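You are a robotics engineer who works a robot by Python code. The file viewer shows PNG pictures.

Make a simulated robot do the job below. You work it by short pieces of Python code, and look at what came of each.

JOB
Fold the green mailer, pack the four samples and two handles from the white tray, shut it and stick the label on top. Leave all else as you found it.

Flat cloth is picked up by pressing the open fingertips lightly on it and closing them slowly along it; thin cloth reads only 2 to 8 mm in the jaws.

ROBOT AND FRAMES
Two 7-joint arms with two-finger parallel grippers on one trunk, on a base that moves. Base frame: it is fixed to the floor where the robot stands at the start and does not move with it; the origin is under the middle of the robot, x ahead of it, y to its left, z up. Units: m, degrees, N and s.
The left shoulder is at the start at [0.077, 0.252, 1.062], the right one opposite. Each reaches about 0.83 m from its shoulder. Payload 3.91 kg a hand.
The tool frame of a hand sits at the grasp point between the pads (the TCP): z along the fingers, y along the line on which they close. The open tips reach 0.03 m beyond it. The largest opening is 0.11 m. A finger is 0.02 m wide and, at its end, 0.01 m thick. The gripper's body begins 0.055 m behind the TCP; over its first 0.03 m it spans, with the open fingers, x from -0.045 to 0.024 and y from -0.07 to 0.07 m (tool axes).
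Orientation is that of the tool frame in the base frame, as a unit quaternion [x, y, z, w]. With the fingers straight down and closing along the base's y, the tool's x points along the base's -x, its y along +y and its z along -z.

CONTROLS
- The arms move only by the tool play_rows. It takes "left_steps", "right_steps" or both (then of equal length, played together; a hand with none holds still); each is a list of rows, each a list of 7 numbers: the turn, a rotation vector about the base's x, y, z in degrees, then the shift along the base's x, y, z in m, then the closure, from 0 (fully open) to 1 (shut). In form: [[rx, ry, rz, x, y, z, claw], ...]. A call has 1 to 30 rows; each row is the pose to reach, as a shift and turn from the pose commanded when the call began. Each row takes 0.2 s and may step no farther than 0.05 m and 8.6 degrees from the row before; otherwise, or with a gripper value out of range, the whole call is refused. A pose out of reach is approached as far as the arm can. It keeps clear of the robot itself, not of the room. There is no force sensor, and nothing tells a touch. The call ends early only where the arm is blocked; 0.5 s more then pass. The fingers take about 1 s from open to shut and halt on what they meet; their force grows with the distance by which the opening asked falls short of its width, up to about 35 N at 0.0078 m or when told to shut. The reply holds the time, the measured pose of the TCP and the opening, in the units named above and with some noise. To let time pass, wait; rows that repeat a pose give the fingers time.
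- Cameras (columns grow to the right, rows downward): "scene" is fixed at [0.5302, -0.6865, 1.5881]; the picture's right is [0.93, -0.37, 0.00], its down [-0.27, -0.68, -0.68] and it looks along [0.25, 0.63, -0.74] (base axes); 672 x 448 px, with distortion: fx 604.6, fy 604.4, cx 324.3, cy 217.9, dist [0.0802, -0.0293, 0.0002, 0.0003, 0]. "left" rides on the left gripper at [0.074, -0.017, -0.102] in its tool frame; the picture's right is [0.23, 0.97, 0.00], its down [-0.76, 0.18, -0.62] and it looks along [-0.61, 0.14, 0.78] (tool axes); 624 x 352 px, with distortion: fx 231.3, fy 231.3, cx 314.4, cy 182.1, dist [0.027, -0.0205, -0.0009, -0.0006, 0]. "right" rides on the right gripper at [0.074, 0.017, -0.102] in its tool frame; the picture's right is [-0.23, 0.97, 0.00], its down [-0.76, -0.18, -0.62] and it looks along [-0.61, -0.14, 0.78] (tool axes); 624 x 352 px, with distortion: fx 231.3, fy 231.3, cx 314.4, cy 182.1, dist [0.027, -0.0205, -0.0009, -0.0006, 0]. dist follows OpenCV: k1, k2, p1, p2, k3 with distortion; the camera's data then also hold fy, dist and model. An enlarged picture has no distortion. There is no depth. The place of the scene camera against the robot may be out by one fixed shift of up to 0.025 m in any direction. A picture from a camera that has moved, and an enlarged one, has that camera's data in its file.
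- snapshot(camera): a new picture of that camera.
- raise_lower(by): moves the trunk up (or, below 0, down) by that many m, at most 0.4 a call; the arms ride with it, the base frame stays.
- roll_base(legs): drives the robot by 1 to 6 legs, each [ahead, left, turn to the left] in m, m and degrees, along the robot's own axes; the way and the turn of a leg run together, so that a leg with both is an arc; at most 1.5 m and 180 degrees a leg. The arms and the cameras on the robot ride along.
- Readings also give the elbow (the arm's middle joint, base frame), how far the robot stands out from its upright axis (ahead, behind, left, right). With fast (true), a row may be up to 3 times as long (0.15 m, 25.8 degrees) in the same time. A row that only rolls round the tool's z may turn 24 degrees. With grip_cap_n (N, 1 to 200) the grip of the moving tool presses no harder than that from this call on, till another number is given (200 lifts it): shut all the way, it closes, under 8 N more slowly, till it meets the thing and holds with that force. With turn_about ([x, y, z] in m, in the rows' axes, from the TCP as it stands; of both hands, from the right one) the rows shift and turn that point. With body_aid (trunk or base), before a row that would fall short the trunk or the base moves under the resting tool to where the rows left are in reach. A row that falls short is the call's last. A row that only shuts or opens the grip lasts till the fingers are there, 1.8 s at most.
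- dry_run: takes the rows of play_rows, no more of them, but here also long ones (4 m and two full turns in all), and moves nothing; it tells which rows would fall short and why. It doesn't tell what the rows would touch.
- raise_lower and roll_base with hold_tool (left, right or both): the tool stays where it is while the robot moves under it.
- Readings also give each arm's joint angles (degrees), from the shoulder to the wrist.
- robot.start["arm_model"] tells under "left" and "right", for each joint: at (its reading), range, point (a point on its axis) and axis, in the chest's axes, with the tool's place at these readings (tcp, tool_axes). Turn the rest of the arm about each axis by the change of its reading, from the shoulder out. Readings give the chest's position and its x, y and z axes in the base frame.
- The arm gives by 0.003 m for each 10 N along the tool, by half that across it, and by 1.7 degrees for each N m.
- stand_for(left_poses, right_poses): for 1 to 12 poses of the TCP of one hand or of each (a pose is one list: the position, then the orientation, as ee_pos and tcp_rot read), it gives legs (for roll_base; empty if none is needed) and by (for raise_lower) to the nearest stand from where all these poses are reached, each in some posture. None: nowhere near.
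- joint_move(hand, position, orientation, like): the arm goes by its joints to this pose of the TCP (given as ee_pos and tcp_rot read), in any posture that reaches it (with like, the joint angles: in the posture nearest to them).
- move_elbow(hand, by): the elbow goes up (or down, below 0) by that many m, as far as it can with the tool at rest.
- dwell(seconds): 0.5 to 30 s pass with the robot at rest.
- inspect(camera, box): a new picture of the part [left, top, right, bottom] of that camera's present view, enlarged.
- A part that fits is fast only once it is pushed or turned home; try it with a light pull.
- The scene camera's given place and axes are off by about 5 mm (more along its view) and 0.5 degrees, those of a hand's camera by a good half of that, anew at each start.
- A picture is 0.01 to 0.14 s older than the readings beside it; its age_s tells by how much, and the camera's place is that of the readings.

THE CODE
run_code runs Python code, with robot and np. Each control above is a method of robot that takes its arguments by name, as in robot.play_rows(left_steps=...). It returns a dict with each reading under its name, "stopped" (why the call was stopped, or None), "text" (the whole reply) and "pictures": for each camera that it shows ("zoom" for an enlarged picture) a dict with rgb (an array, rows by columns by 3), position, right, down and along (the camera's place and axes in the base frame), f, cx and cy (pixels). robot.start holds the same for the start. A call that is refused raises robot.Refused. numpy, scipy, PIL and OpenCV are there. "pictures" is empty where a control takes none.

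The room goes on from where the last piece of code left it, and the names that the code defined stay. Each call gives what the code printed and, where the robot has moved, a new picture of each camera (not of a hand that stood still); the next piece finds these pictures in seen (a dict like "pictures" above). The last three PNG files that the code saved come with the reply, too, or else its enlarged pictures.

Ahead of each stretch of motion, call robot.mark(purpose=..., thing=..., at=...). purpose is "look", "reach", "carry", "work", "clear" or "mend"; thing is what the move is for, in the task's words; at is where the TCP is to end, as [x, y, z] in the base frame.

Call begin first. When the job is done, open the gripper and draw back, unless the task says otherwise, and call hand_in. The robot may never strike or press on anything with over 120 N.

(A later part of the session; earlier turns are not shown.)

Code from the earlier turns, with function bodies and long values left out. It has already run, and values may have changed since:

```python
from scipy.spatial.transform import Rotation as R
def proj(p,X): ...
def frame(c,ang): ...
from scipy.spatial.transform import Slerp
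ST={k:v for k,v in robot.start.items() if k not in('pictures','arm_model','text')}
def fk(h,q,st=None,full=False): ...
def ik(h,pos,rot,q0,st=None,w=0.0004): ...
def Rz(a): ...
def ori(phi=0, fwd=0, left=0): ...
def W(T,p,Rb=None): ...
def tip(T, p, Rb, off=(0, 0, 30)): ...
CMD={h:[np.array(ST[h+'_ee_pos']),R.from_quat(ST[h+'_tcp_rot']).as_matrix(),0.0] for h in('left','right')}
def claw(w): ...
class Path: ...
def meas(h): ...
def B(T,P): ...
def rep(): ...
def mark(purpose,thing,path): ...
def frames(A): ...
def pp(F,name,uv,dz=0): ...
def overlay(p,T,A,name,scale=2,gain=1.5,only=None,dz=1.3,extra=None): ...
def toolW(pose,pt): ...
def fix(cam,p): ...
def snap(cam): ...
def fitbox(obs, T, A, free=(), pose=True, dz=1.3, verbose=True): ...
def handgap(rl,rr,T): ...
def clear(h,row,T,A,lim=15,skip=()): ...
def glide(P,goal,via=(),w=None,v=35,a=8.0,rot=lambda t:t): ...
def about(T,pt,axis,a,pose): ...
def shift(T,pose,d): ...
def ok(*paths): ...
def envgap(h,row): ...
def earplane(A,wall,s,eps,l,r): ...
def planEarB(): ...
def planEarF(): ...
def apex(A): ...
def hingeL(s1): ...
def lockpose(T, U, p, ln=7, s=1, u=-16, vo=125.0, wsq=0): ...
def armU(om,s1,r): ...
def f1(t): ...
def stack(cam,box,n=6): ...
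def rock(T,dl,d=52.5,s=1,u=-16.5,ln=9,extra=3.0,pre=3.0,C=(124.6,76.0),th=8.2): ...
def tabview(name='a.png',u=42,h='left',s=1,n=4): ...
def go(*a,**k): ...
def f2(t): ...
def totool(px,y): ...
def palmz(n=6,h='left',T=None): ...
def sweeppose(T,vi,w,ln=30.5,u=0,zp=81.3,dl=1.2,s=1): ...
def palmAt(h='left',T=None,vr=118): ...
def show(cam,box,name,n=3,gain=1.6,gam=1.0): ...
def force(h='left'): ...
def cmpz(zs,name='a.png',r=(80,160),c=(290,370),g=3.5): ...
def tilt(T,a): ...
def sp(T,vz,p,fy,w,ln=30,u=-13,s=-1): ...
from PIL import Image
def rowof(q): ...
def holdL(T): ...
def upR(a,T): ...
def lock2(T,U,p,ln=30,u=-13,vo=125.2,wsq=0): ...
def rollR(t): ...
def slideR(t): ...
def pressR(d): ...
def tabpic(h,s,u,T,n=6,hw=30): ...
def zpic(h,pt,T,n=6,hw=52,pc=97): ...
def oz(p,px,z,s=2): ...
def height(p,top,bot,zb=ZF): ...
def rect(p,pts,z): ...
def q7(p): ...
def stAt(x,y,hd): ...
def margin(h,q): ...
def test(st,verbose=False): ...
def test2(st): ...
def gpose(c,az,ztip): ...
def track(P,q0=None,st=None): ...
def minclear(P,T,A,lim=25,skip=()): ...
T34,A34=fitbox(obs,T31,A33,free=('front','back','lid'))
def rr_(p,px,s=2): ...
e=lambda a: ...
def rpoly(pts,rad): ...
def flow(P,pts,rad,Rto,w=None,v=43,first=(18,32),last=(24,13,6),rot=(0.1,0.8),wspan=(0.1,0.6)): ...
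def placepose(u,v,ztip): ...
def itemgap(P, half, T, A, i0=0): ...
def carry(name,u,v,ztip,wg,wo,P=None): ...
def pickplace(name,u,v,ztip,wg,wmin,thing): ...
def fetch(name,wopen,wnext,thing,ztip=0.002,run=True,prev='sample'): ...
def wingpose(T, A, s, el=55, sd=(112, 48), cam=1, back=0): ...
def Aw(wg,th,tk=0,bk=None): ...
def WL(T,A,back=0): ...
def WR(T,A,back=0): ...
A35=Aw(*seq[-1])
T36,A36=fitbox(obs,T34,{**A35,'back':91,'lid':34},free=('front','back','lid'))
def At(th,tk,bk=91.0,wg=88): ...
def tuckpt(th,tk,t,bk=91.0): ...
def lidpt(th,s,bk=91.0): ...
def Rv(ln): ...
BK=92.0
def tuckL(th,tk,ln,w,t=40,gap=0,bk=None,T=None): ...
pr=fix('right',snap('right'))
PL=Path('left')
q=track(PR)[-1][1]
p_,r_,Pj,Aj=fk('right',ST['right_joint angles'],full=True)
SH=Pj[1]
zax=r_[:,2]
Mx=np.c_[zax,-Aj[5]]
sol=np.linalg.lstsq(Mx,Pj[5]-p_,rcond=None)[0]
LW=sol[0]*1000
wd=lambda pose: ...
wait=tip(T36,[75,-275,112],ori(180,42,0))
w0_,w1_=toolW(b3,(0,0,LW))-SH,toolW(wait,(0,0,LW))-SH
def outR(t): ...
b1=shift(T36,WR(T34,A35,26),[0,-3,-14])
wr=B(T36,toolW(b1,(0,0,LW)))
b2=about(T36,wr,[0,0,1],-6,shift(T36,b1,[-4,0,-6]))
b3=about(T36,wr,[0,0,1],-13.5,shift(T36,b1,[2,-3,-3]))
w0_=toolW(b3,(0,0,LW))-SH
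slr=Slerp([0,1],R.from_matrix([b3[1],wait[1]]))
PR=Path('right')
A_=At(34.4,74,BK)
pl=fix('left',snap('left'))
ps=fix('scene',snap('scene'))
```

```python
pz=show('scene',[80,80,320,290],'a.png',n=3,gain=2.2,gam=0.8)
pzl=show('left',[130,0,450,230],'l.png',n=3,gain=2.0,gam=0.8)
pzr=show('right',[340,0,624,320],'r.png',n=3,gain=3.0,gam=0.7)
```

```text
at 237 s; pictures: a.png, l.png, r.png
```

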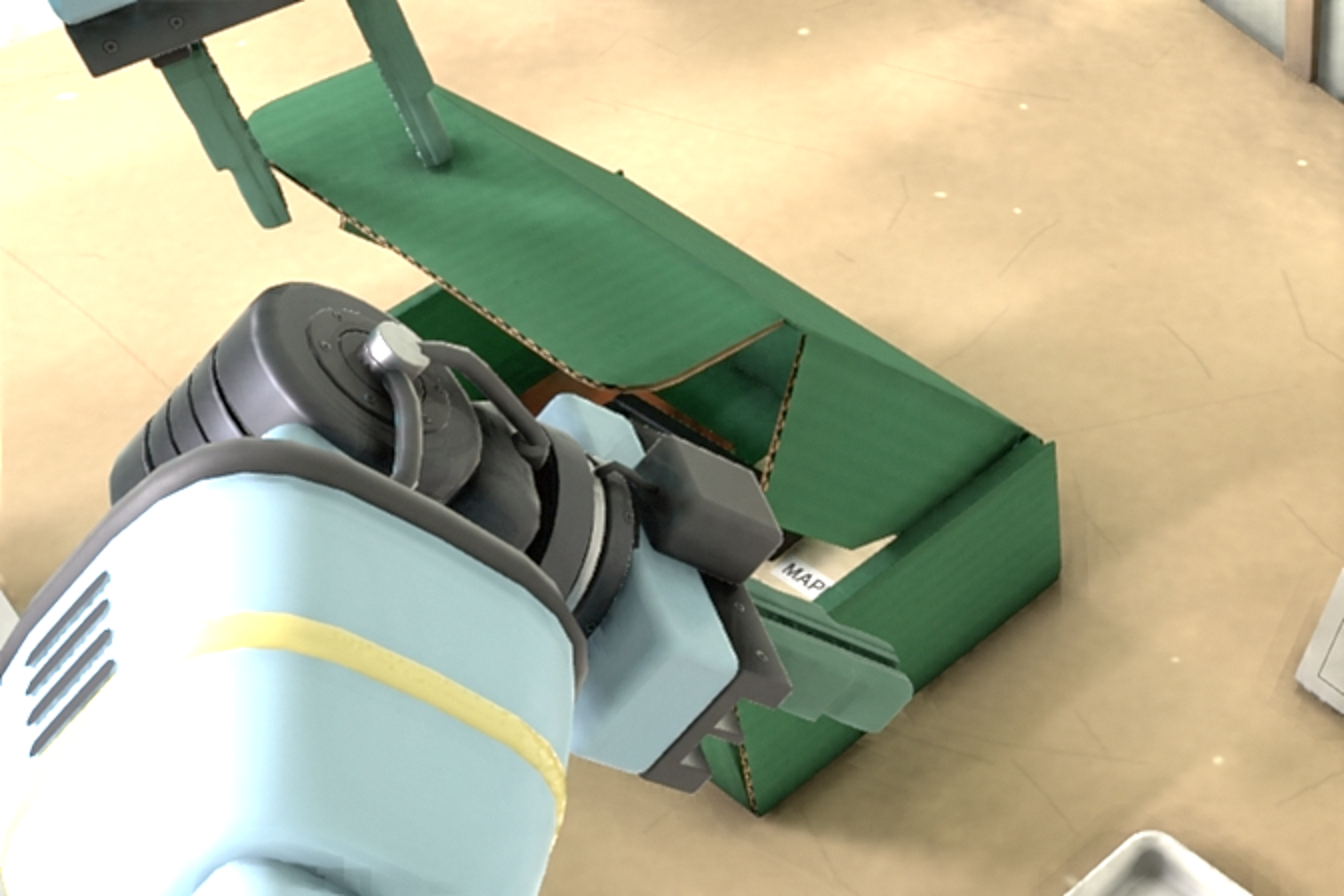

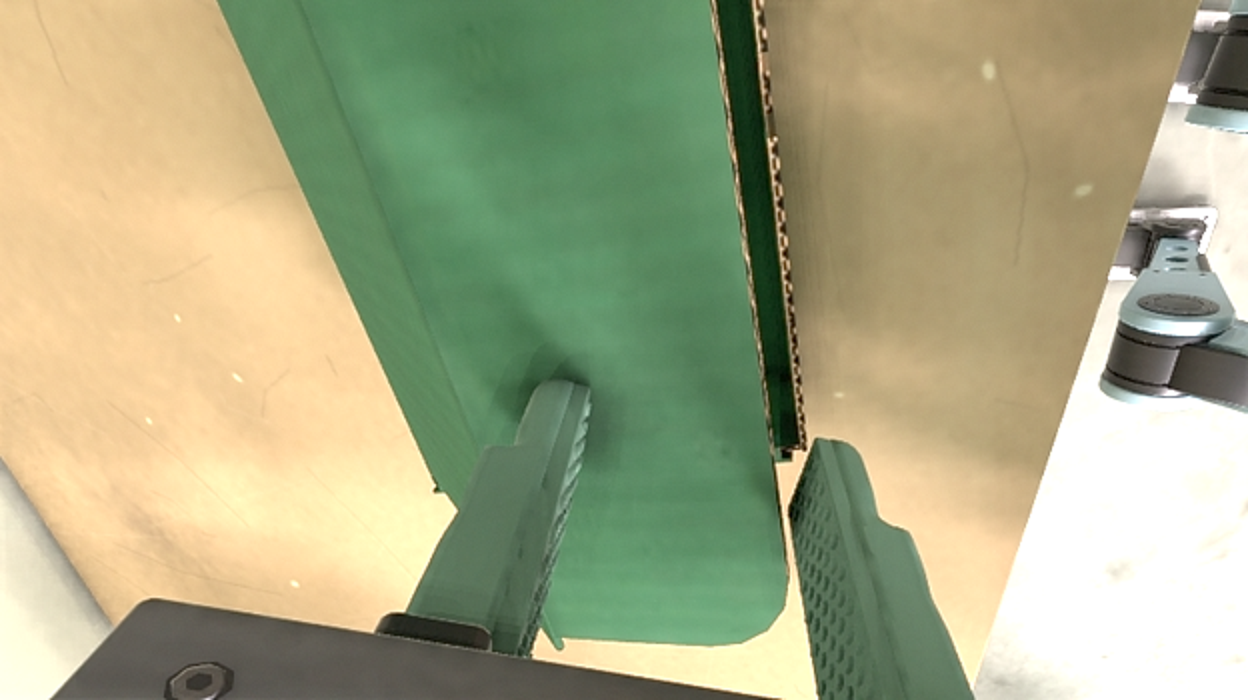

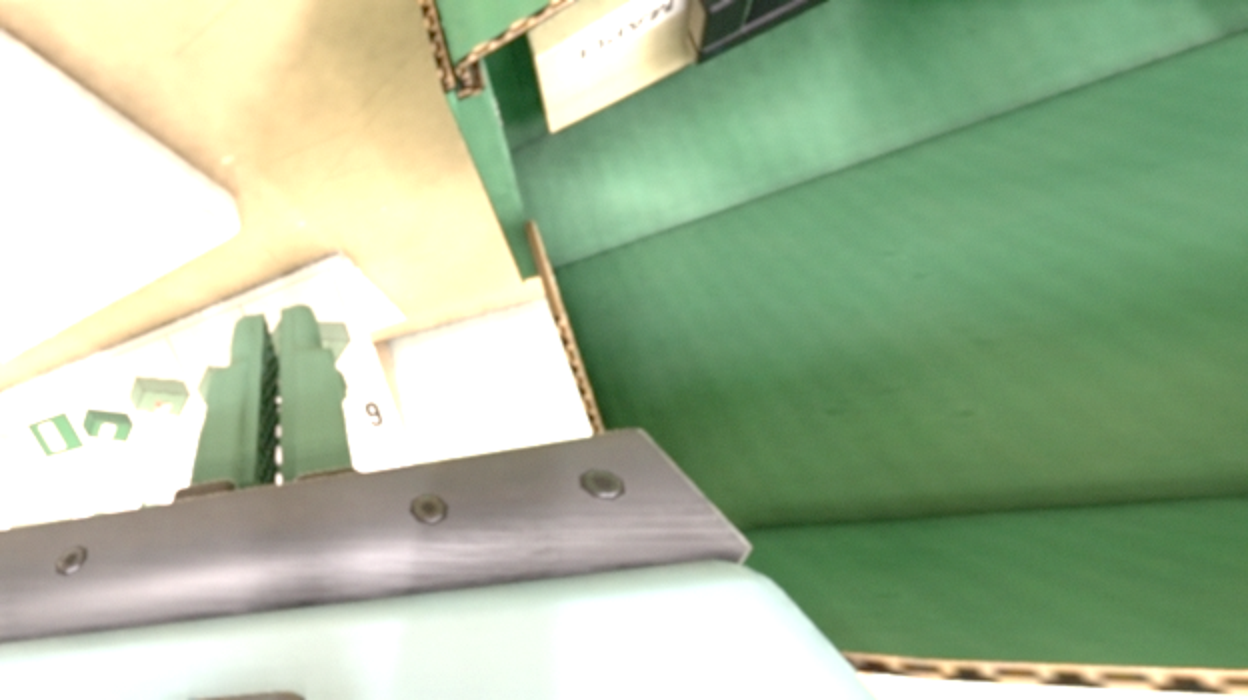

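```python
obs=[(pz,2,[('sideR',(80.5,-123.5),(1060,577),-1.3),('sideR',(80.5,-197.5),(1055,443),-1.3),('sideR',(-80.5,-123.5),(757,816),-1.3),('sideL',(80.5,197.5),(620,171),-1.3),('wingR',(299.5,-112.5),(803,336),0),('tuck',(306,-108),(783,322),0),('tuck',(353,-108),(665,384),0),('tuck',(373,-88),(590,381),0),('wingR',(220,-176.5),(852,547),-1.3),('wingR',(277,-176.5),(765,490),0),('wingL',(277,176.5),(343,227),0)]),
 (pzl,2,[('front',(-152.5,120.5),(803,450),0),('sideL',(80.5,197.5),(436,490),-1.3),('lid',(306,112.5),(562,648),-1.3),('tuck',(353,108),(740,644),-1.3)]),
 (pzr,2,[('front',(-152.5,-120.5),(462,68),0),('sideR',(80.5,-197.5),(524,279),-1.3),('wingR',(220,-176.5),(533,224),0)])]
T0_=frame([0.65,0.01,0.8405],32)
T37,A37=fitbox(obs,T0_,At(35,50,BK),free=('front','back','lid','tuck','wingR','wingL'))
TB=T37; print(T37[:3,3],'theta',A37['lid']+A37['back']-90)
overlay(pl,T37,A37,'l.png',only=['lid','tuck','wingL','back','s1L','front'],gain=1.8); overlay(ps,T37,A37,'s.png',only=['lid','tuck','wingR','wingL','back','front','sideR'])
rep(); m=meas('left'); w=ST['left_grip_width']*1000
print('L rear tip',B(T37,toolW(m,(0,-w/2,30))).round(1),'front tip',B(T37,toolW(m,(0,w/2,30))).round(1)); print(clear('left',(*m,claw(w)),T37,A37,lim=20),clear('right',(*meas('right'),1),T37,A37,lim=30))
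```

```text
shift [-8.1 65.6  0. ] yaw 27.05 {'front': np.float64(86.3), 'back': np.float64(92.5), 'lid': np.float64(36.7), 'tuck': np.float64(45.9), 'wingR': np.float64(87.6), 'wingL': np.float64(89.5)} res [ 1.1 -0.8 -0.2 -1.4  2.1  2.5 -1.6 -0.4  2.5 -3.   2.2 -1.6  5.5  0.2 -2.9  2.  -1.5  2.2 -4.9 13.8 -2.2  3.2  1.7 -0.9  2.5  2.4 -1.1  2.  -7.3  0.3  2.6
  0.7  2.2  1.2  1.1 -2.5]
[0.6084 0.0614 0.8405] theta 39.149929449030395
left tcp(box) [-73.7  56.6 223. ] dev mm [-0.5 -0.4 -0.1] deg [ 0.03 -0.05  0.25] w 46.4 q [147.   3. -90.  83. -73.  91. -23.]
right tcp(box) [ -86.2 -182.   135.8] dev mm [ 2.  -0.7  1.5] deg [ 0.52 -0.07  0.01] w 3.4 q [ 150.   64. -113.  132.   59.  -78.   87.]
L rear tip [-48.9  45.5 196.5] front tip [-90.8  64.4 190.1]
{'fing/lid': 15.1, 'fing/tuck': 0.6} {'body/tuck': 19.5}
at 237 s; pictures: l.png, s.png
```

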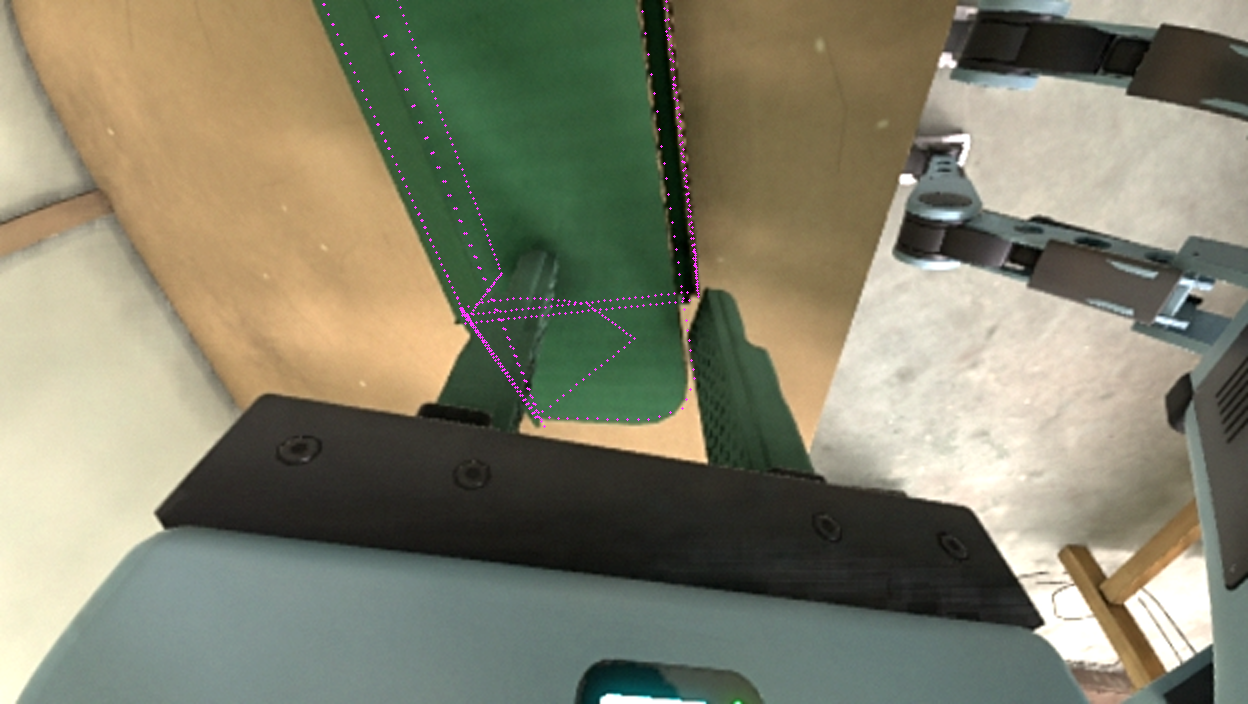

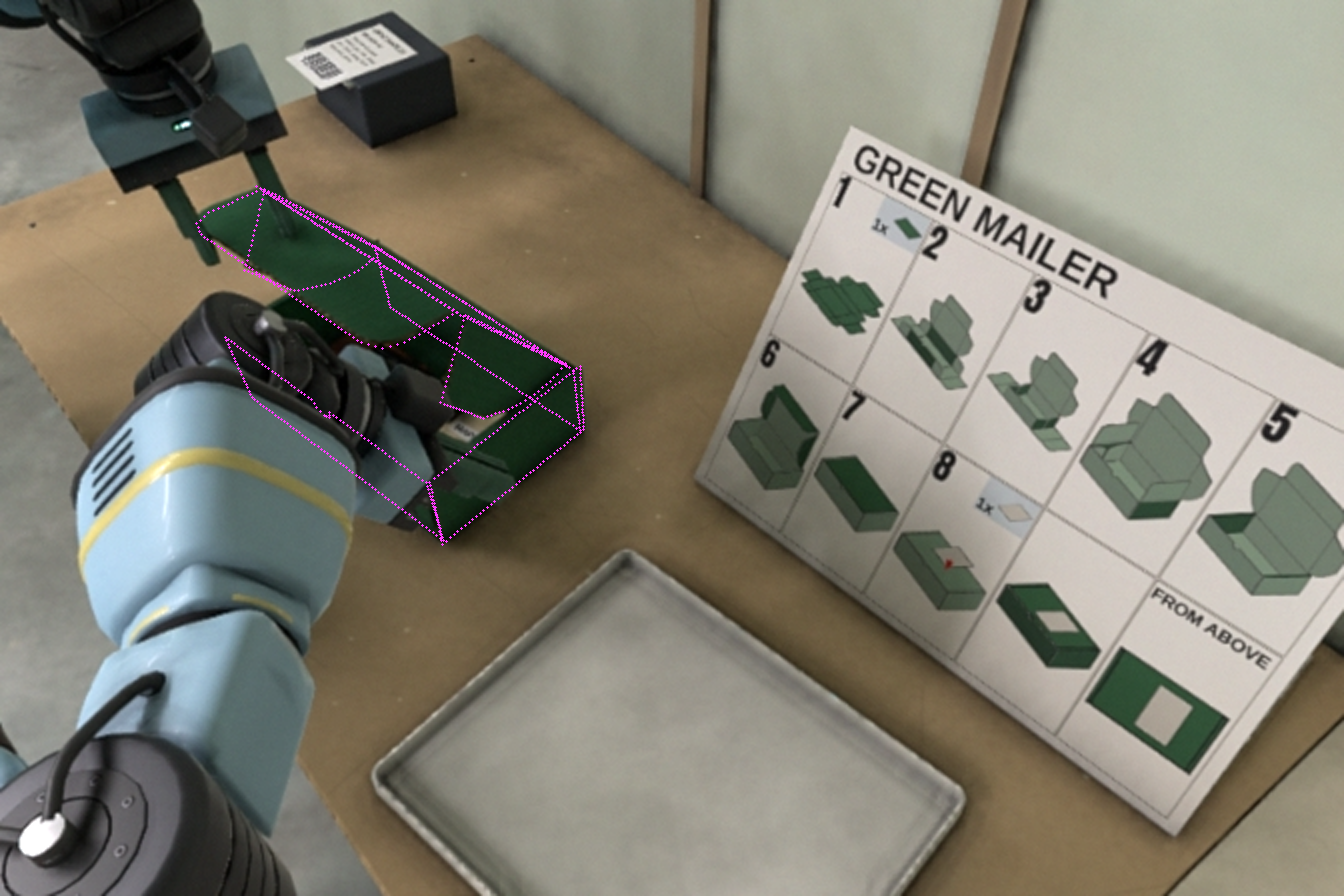

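```python
A36=A37; T36=T37; BK=92.0; VT=42
def vblock(th,tk,ln,t=42,g=0.0,gf=0.0,T=None,v=None):
    T=T37 if T is None else T; v=VT if v is None else v
    F=frames(At(th,tk,BK)); Pf=pp(F,'tuck',(306+t,v),-1.35-gf)[0]; Rm=Rv(ln)
    n=-F['lid'][:3,2]; P0=pp(F,'lid',(250,v),-1.35-g)[0]; y=Rm[:,1]
    w=((Pf-P0)@n)/(y@n)
    return (*tip(T,Pf,Rm,(0,w/2,30)),w)
m0=(CMD['left'][0].copy(),CMD['left'][1].copy()); rt=B(T37,toolW(m0,(0,-23,30))); print(rt)
PL=Path('left'); goalA=tip(T37,rt+[0,0,0.3],Rv(-17),(0,-23,30)); slA=Slerp([0,1],R.from_matrix([m0[1],goalA[1]])); 
PL.curve(lambda t:(W(T37,rt+[0,0,0.5*t])-slA(float(t)).as_matrix()@np.array([0,-23,30])/1000,slA(float(t)).as_matrix(),46),a=8.4)
PL.add(*tip(T37,[-34,44,196.5],Rv(-17),(0,-23,30)),claw(46)); PL.add(*tip(T37,[-19,43,195],Rv(-16),(0,-24,30)),claw(48))
nA=len(PL.rows); sched=[(39.2,46)]*nA
for th,tk,ln,g in((39.5,47,-14,2.5),(39.5,58,-11,2.5),(40,70,-8,2),(40.5,82,-4,1.5),(41,93,0,1),(42,102,4,0.3),(44,108,9,-0.5)):
    q=vblock(th,tk,ln,g=g); PL.add(*rowof(q)); sched.append((th,tk))
for rr,(th,tk),t in zip(PL.rows,sched,track(PL)):
    w=110*(1-rr[2]); A_=At(th,tk,BK)
    print(th,tk,B(T37,toolW(rr,(0,w/2,30))).round(0),B(T37,toolW(rr,(0,-w/2,30))).round(0),round(w),t[0],t[1],clear('left',rr,T37,A_,lim=12),'R',clear('right',CMD['right'],T37,A_,lim=25),round(handgap(rr,CMD['right'],T37)))
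q_=track(PL)[-1][1]
for th,tk,ln in((55,108,20),(64,108,29),(71,104,32)):
    q=vblock(th,tk,ln,g=-0.5); q_,e_,a=ik('left',q[0],q[1],q_); print(th,round(q[2]),round(e_*1000+a,1),q_.round(0),round(handgap(rowof(q),CMD['right'],T37)),clear('right',CMD['right'],T37,At(th,tk,BK),lim=25),clear('left',rowof(q),T37,At(th,tk,BK),lim=15))
print(ok(PL))
```

```text
[-48.6732  45.845  196.58  ]
39.2 46 [-92.  61. 194.] [-49.  46. 197.] 46 0.0 [146.   1. -90.  77. -68.  94. -22.] {'fing/tuck': 1.0} R {'body/tuck': 19.3} 75
39.2 46 [-93.  58. 198.] [-49.  46. 197.] 46 0.0 [147.  -1. -92.  72. -63.  95. -21.] {'fing/tuck': 0.9} R {'body/tuck': 19.3} 84
39.2 46 [-94.  54. 202.] [-49.  46. 197.] 46 0.0 [147.  -2. -94.  66. -58.  97. -19.] {'fing/tuck': 0.7} R {'body/tuck': 19.3} 97
39.2 46 [-93.  50. 207.] [-49.  46. 197.] 46 0.0 [147.  -4. -96.  61. -53.  99. -18.] {'fing/tuck': 0.5} R {'body/tuck': 19.3} 111
39.2 46 [-93.  46. 211.] [-49.  46. 197.] 46 0.0 [146.  -6. -97.  55. -48. 101. -16.] {'fing/tuck': 0.8} R {'body/tuck': 19.3} 121
39.2 46 [-78.  44. 210.] [-34.  44. 196.] 46 0.0 [146.  -8. -99.  49. -47. 103. -20.] {'fing/lid': 3.6, 'fing/tuck': 0.7} R {'body/tuck': 19.3} 128
39.2 46 [-65.  43. 208.] [-19.  43. 195.] 48 0.0 [ 146.   -9. -100.   45.  -48.  104.  -23.] {'fing/lid': 2.2, 'fing/tuck': 2.2} R {'body/tuck': 19.3} 135
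39.5 47 [-63.  42. 197.] [ -8.  42. 184.] 57 0.0 [ 145.   -9. -100.   47.  -51.  102.  -22.] {'fing/lid': 4.3, 'fing/tuck': 2.3} R {'body/tuck': 19.1} 136
39.5 58 [-63.  42. 189.] [ -4.  42. 178.] 61 0.0 [144.  -7. -99.  51. -55. 100. -20.] {'fing/lid': 4.2, 'fing/tuck': 2.4} R {'body/tuck': 19.1} 135
40 70 [-62.  42. 179.] [  0.  42. 171.] 63 0.0 [144.  -6. -98.  55. -58.  97. -18.] {'fing/lid': 3.6, 'fing/tuck': 2.4} R {'body/tuck': 22.5} 128
40.5 82 [-60.  42. 170.] [  2.  42. 166.] 62 0.0 [143.  -5. -97.  60. -63.  95. -15.] {'fing/lid': 3.3, 'fing/tuck': 2.4} R {} 120
41 93 [-56.  42. 162.] [  3.  42. 162.] 59 0.0 [143.  -4. -96.  64. -68.  93. -12.] {'fing/lid': 2.7, 'fing/tuck': 2.4} R {} 113
42 102 [-52.  42. 156.] [  2.  42. 160.] 55 0.0 [143.  -3. -95.  68. -72.  92.  -9.] {'fing/lid': 1.9, 'fing/tuck': 2.4} R {} 105
44 108 [-51.  42. 149.] [ -2.  42. 157.] 50 0.0 [142.  -2. -94.  73. -77.  91.  -5.] {'fing/lid': 1.7, 'fing/tuck': 2.4} R {} 94
55 50 0.0 [142.  -1. -95.  86. -89.  89.   7.] 61 {} {'fing/lid': 1.7, 'fing/tuck': 2.4}
64 50 0.0 [141.  -2. -97.  94. -99.  89.  16.] 41 {} {'fing/lid': 1.7, 'fing/tuck': 2.4}
71 54 0.0 [ 140.   -2.  -99.   96. -103.   89.   20.] 39 {} {'fing/front': 3.0, 'fing/lid': 1.2, 'fing/tuck': 2.4}
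True
at 237 s; pictures: scene
```

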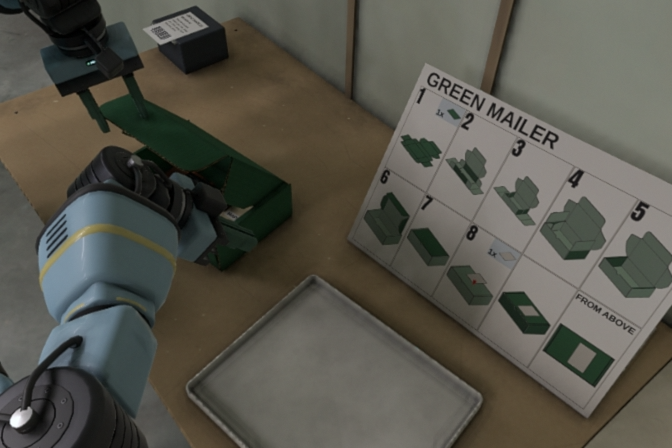

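```python
rowsL=PL.rows; schedL=sched
def views(T,A,only=('lid','tuck','wingR','wingL','back','front','sideR','s1L')):
    global pl,pr,ps
    pl=fix('left',snap('left')); ps=fix('scene',snap('scene')); pr=fix('right',snap('right'))
    overlay(pl,T,A,'l.png',only=only,gain=1.8); overlay(pr,T,A,'r.png',only=only,gain=2.2)
    im,p=stack('scene',[80,80,320,290],2); p=dict(p); p['rgb']=im; overlay(p,T,A,'s.png',only=only,gain=2.0); return p
PL=Path('left')
for rr in rowsL[:8]: PL.add(*rr)
mark('mend','tuck flap of the green mailer',PL)
r=go(PL)
pz=views(T37,At(39.5,47,BK))
```

```text
left tcp(box) [-28.8  42.4 221. ] dev mm [-0.1  0.4  1.5] deg [0.23 0.14 0.03] w 56.6 q [141.  -8. -91.  47. -60. 106. -19.]
right tcp(box) [ -87.5 -181.5  134.9] dev mm [ 0.7 -0.3  0.6] deg [ 0.47 -0.04 -0.14] w 3.4 q [ 150.   64. -114.  132.   58.  -78.   87.]
at 239 s; pictures: scene, left, l.png, r.png, s.png
```

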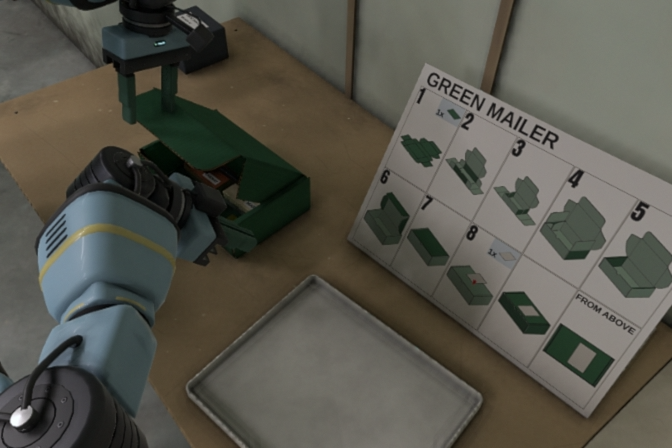

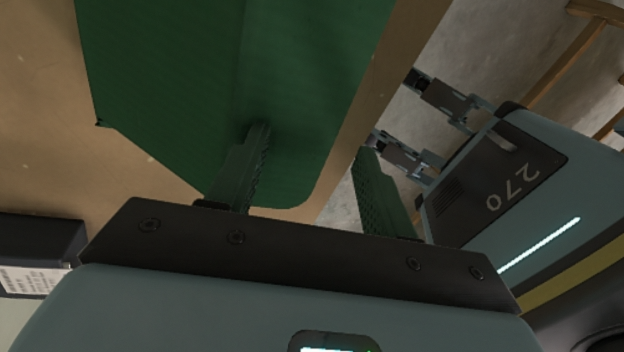

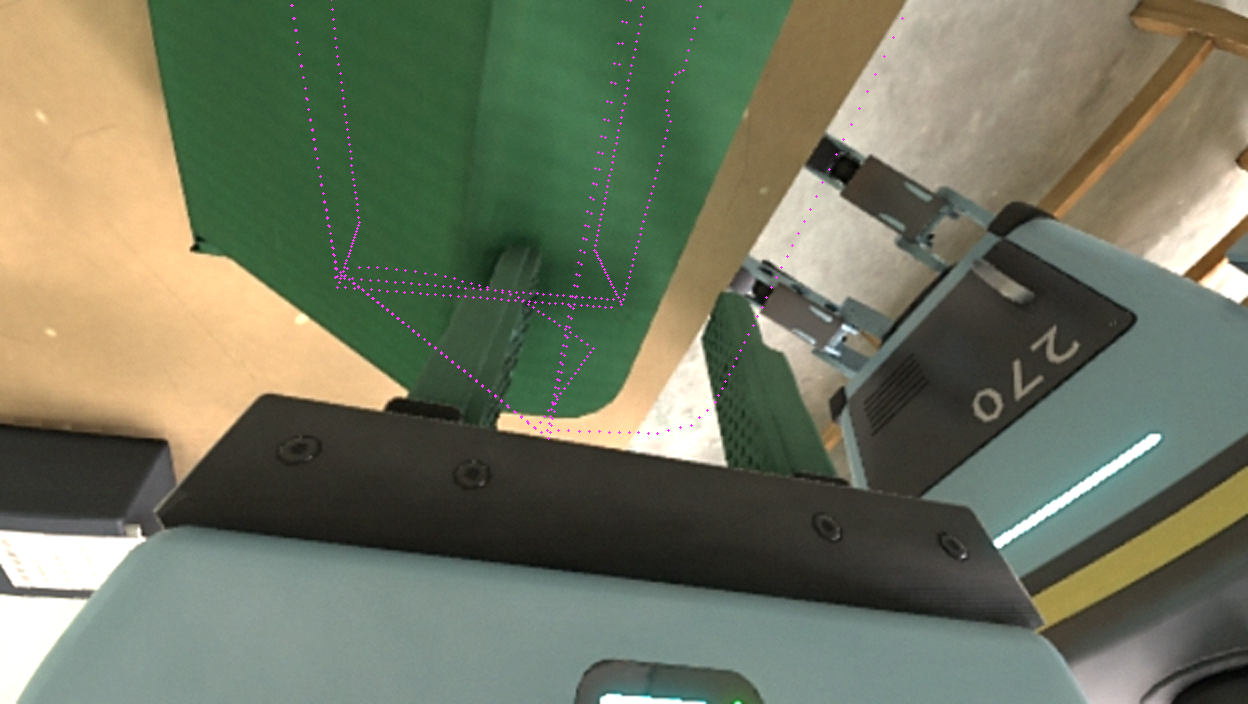

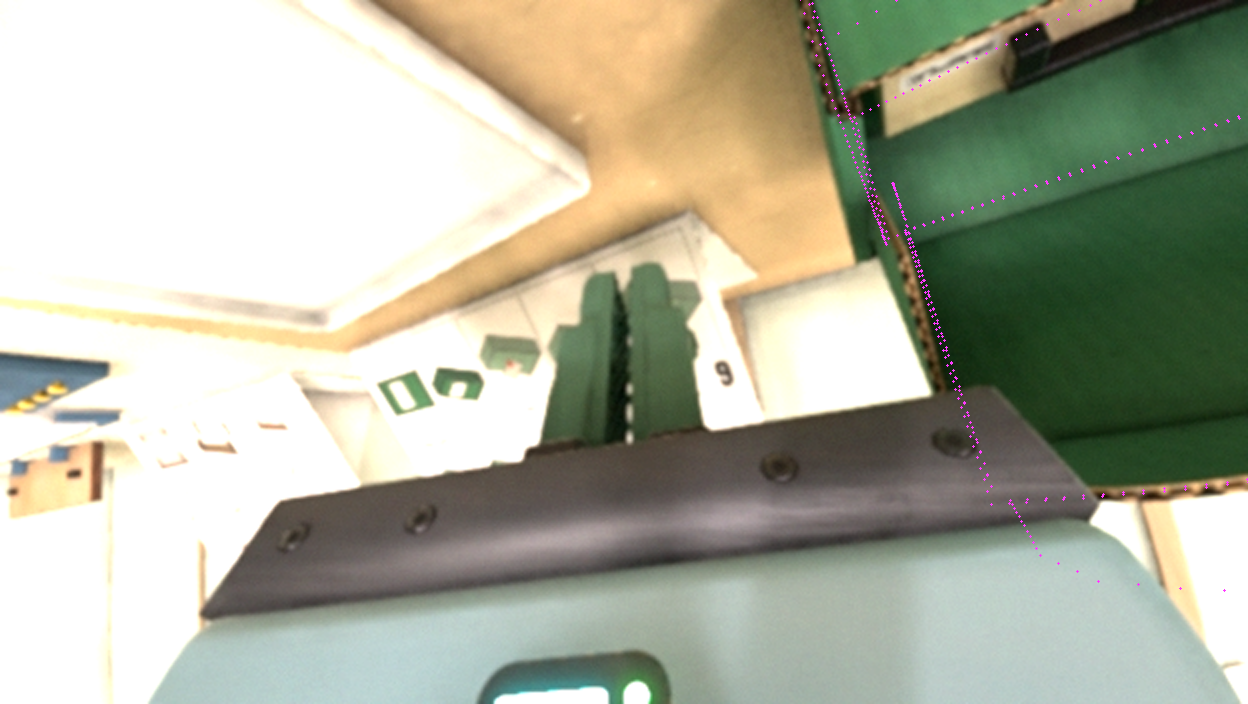

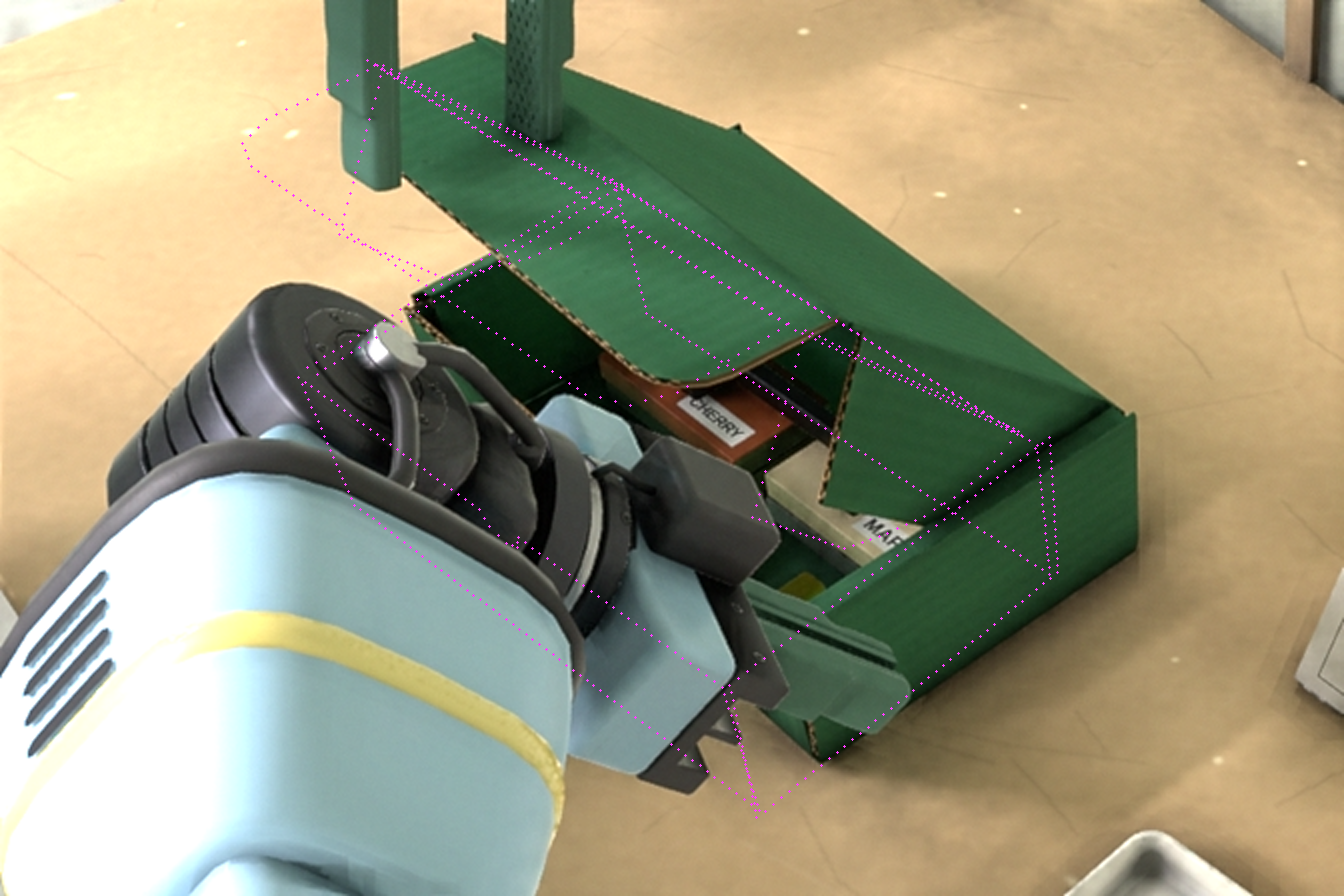

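```python
obs=[(pz,2,[('sideR',(80.5,-123.5),(1139,549),-1.3),('sideR',(80.5,-197.5),(1135,414),-1.3),('sideR',(-80.5,-123.5),(820,765),-1.3),('sideL',(80.5,197.5),(738,124),-1.3),('sideL',(-80.5,197.5),(412,293),-1.3),('front',(-152.5,120.5),(407,309),0),('wingR',(299.5,-112.5),(857,336),0),('tuck',(306,-108),(836,322),0),('tuck',(353,-108),(715,381),0),('tuck',(373,-88),(648,379),0),('wingR',(277,-176.5),(820,502),0),('lid',(306,112.5),(474,34),-1.3)]),
 (pl,2,[('sideL',(80.5,197.5),(192,247),-1.3),('tuck',(353,108),(580,417),-1.3)]),
 (pr,2,[('front',(-152.5,-120.5),(849,96),0),('sideR',(80.5,-197.5),(855,263),-1.3)])]
T38,A38=fitbox(obs,T37,At(45,45,BK),free=('front','back','lid','tuck','wingR'))
TB=T38; print(T38[:3,3],'theta',A38['lid']+A38['back']-90)
rep(); m=meas('left'); w=ST['left_grip_width']*1000
print('L rear tip',B(T38,toolW(m,(0,-w/2,30))).round(1),'front tip',B(T38,toolW(m,(0,w/2,30))).round(1)); F=frames(A38); print(pp(F,'tuck',[(306,0),(373,0)],-1.35))
```

```text
shift [42.7 -7.1  0. ] yaw 21.61 {'front': np.float64(83.9), 'back': np.float64(93.9), 'lid': np.float64(41.6), 'tuck': np.float64(41.3), 'wingR': np.float64(88.1)} res [ 0.6  0.4  1.   0.3  0.9  1.8  0.1  0.3 -0.6  2.2 -1.7  1.3  1.3 -1.9  1.3 -0.1  3.8  1.1 -6.8  0.3 -2.6  3.4 -1.9  0.9 -0.8  2.7 -7.6  1.2 -0.8  2.4  2.6
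  2.8]
[0.6496 0.0744 0.8405] theta 45.493408097113786
left tcp(box) [-75.8  42.5 221. ] dev mm [-0.2  0.3  1.5] deg [0.22 0.16 0.03] w 56.6 q [141.  -8. -91.  47. -60. 106. -19.]
right tcp(box) [-113.1 -185.9  134.9] dev mm [ 0.7 -0.2  0.6] deg [ 0.47  0.   -0.14] w 3.4 q [ 150.   64. -114.  132.   58.  -78.   87.]
L rear tip [-55.8  44.6 185. ] front tip [-110.4   39.3  198.8]
[[ -35.7528    0.      183.6292]
 [-102.6511    0.      187.3189]]
at 239 s; pictures: none, as the robot has not moved
```

```python
PL=Path('left'); PL.to(shift(T38,CMD['left'][:2],[0,0,10]),n=2)
mark('mend','tuck flap of the green mailer',PL)
r=go(PL)
pz=views(T38,A38)
```

```text
left tcp(box) [-75.8  41.3 229.2] dev mm [-0.1 -0.9 -0.3] deg [ 0.05  0.2  -0.01] w 57.1 q [142.  -9. -90.  45. -60. 107. -20.]
right tcp(box) [-112.8 -186.1  134.9] dev mm [ 1.  -0.4  0.6] deg [ 0.47  0.   -0.14] w 3.4 q [ 150.   64. -114.  132.   58.  -78.   87.]
at 240 s; pictures: scene, left, l.png, r.png, s.png
```

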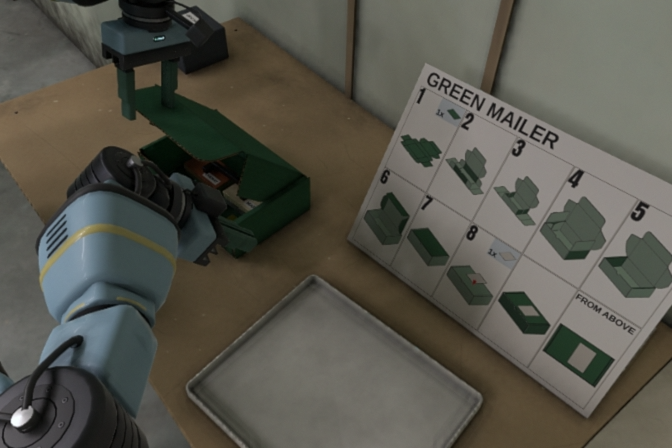

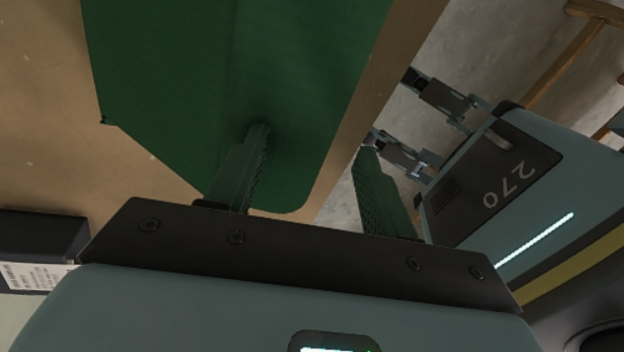

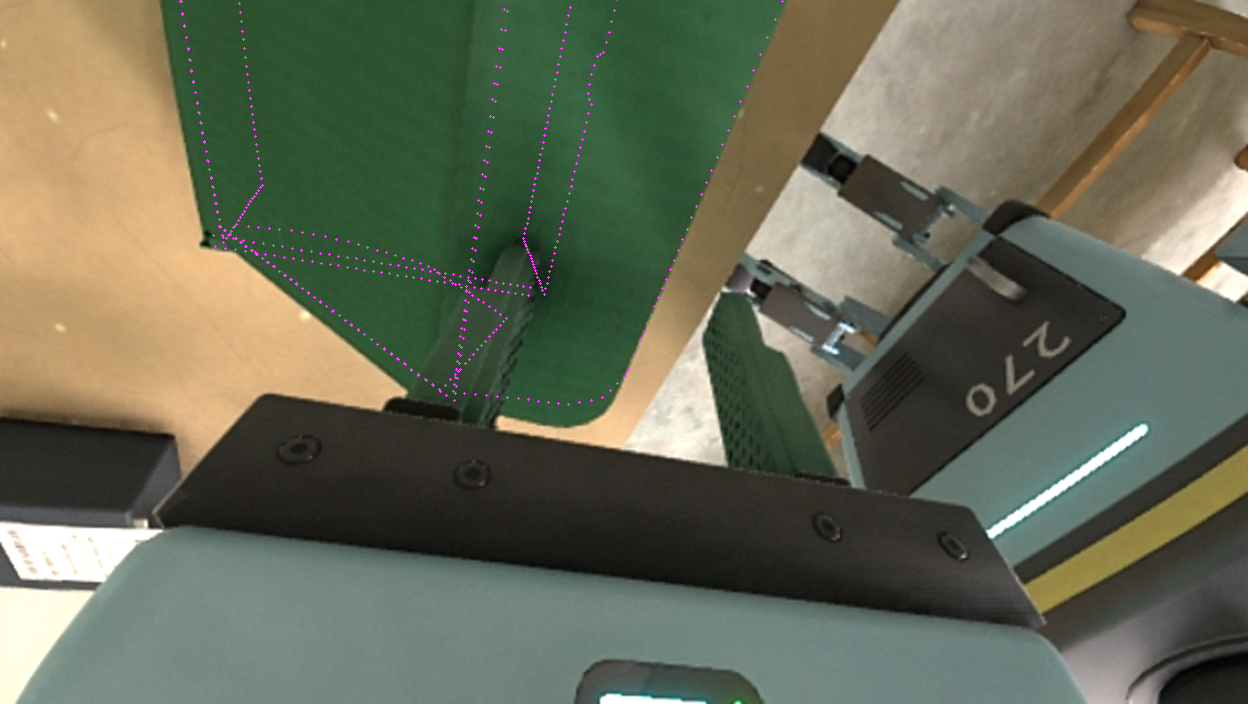

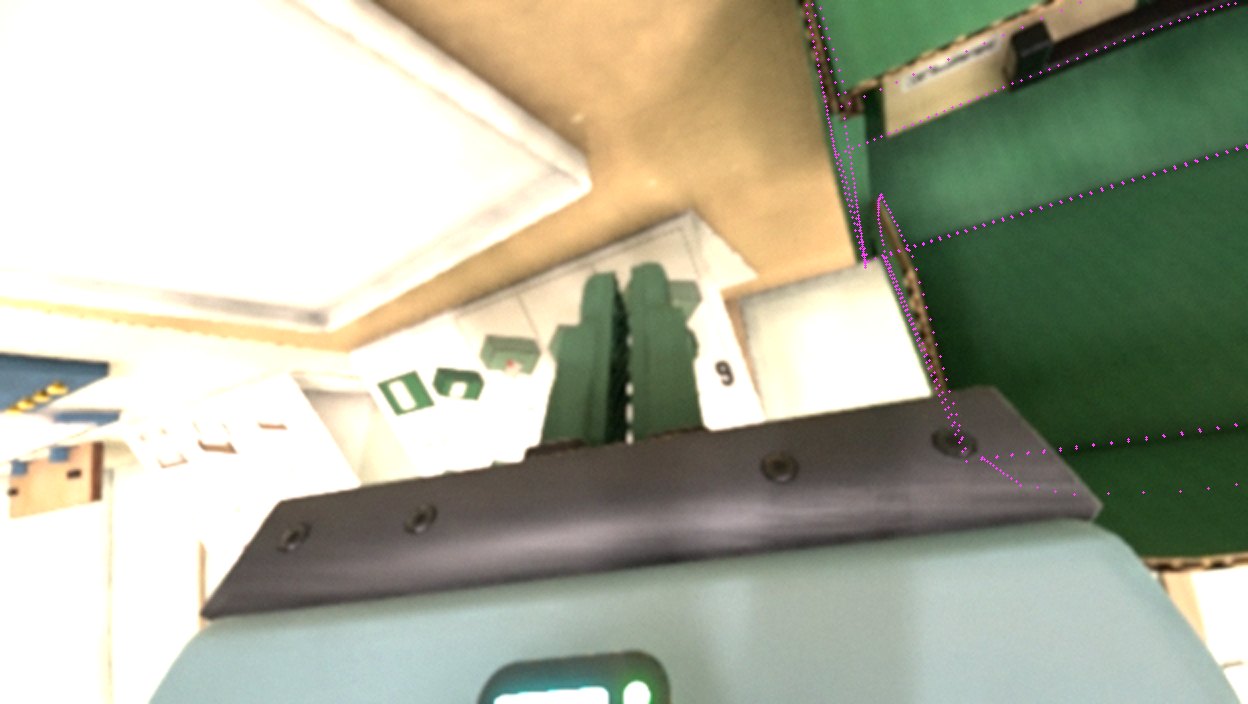

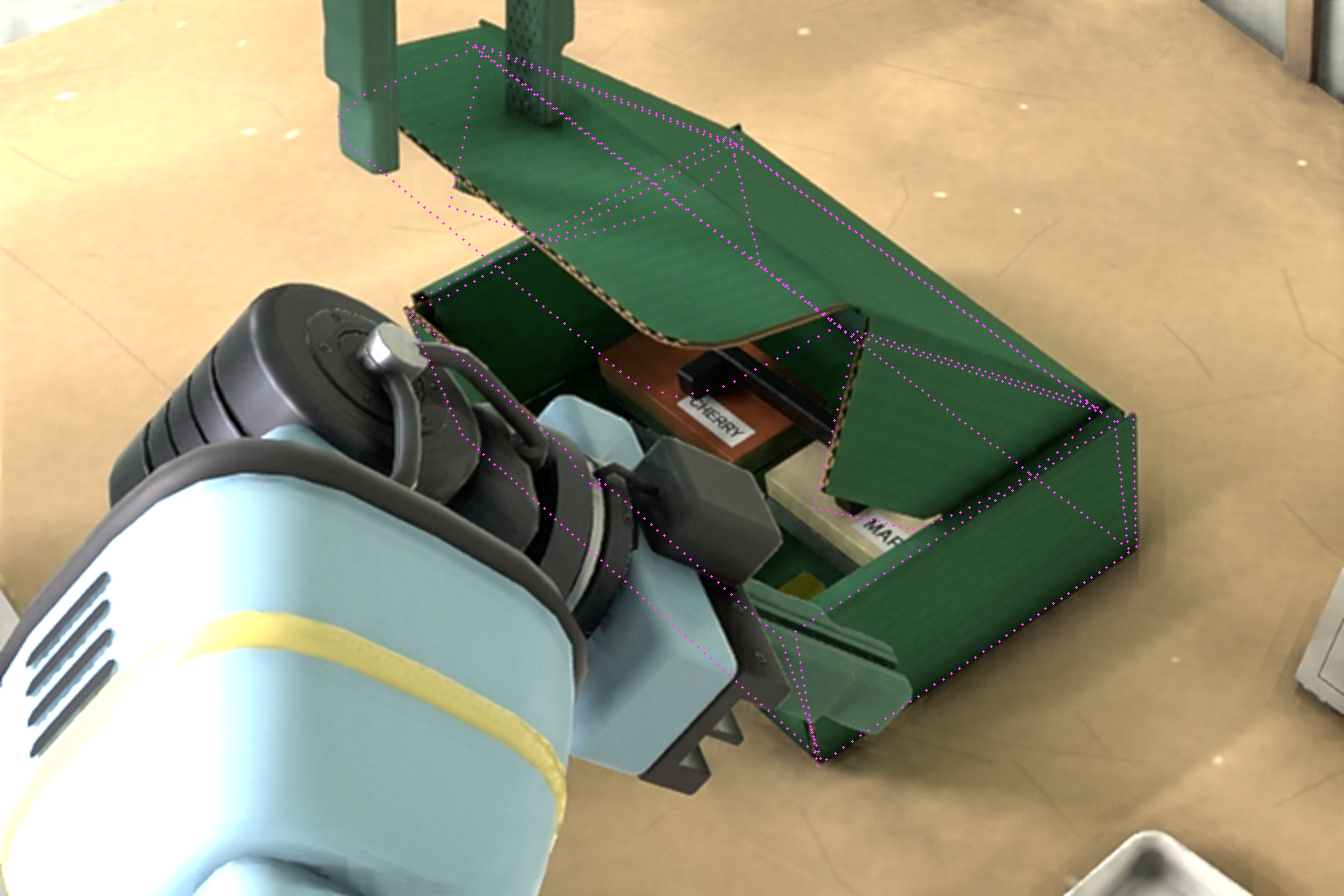

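```python
obs=[(pz,2,[('sideR',(80.5,-123.5),(1139,549),-1.3),('sideR',(80.5,-197.5),(1135,414),-1.3),('sideR',(-80.5,-123.5),(820,765),-1.3),('sideL',(80.5,197.5),(738,124),-1.3),('sideL',(-80.5,197.5),(412,293),-1.3),('front',(-152.5,120.5),(407,309),0),('wingR',(299.5,-112.5),(867,318),0),('tuck',(306,-108),(846,305),0),('tuck',(353,-108),(724,345),0),('tuck',(373,-88),(657,336),0),('wingR',(277,-176.5),(824,490),0),('lid',(306,112.5),(482,20),-1.3),('lid',(152,-112.5),(1107,405),-1.3)]),
 (pl,2,[('sideL',(80.5,197.5),(202,244),-1.3),('tuck',(353,108),(572,427),-1.3)]),
 (pr,2,[('front',(-152.5,-120.5),(849,96),0),('sideR',(80.5,-197.5),(855,263),-1.3)])]
T39,A39=fitbox(obs,T38,A38,free=('front','back','lid','tuck','wingR'))
print('theta',A39['lid']+A39['back']-90); m=meas('left'); w=ST['left_grip_width']*1000
F=frames(A39); print('L rear tip',B(T39,toolW(m,(0,-w/2,30))).round(1),B(T39,toolW(m,(0,-w/2-10,30))).round(1),'front tip',B(T39,toolW(m,(0,w/2,30))).round(1),pp(F,'tuck',[(306,0),(373,0)],-1.35))
g1,_=zpic('scene',B(T39,toolW(m,(0,-w/2-5,30))),T39,hw=56,n=5); Image.fromarray(g1[112:336,168:504]).resize((1344,896),Image.BICUBIC).save('a.png')
g2,_=zpic('left',B(T39,toolW(m,(0,-w/2-5,30))),T39,hw=52,n=5); Image.fromarray(g2).resize((1248,704),Image.BICUBIC).save('b.png')
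```

```text
shift [0.3 0.  0. ] yaw 21.59 {'front': np.float64(83.8), 'back': np.float64(93.7), 'lid': np.float64(39.5), 'tuck': np.float64(34.5), 'wingR': np.float64(87.4)} res [ 0.8  0.3  1.2  0.2  1.1  1.5  0.4  0.1 -0.3  2.  -1.6  1.2  1.1 -0.8  1.4  0.1  4.2  1.2 -7.  -0.1 -2.1  2.9 -1.4  0.3 -0.9  0.3  0.7  2.1 -7.3  0.3 -0.2
  2.1  2.9  2.9]
theta 43.22166013841036
L rear tip [-55.8  43.2 193.1] [-46.2  44.1 190.7] front tip [-110.9   37.9  207.1] [[-30.9476   0.     187.8846]
 [-96.4255   0.     202.0849]]
at 240 s; pictures: a.png, b.png
```

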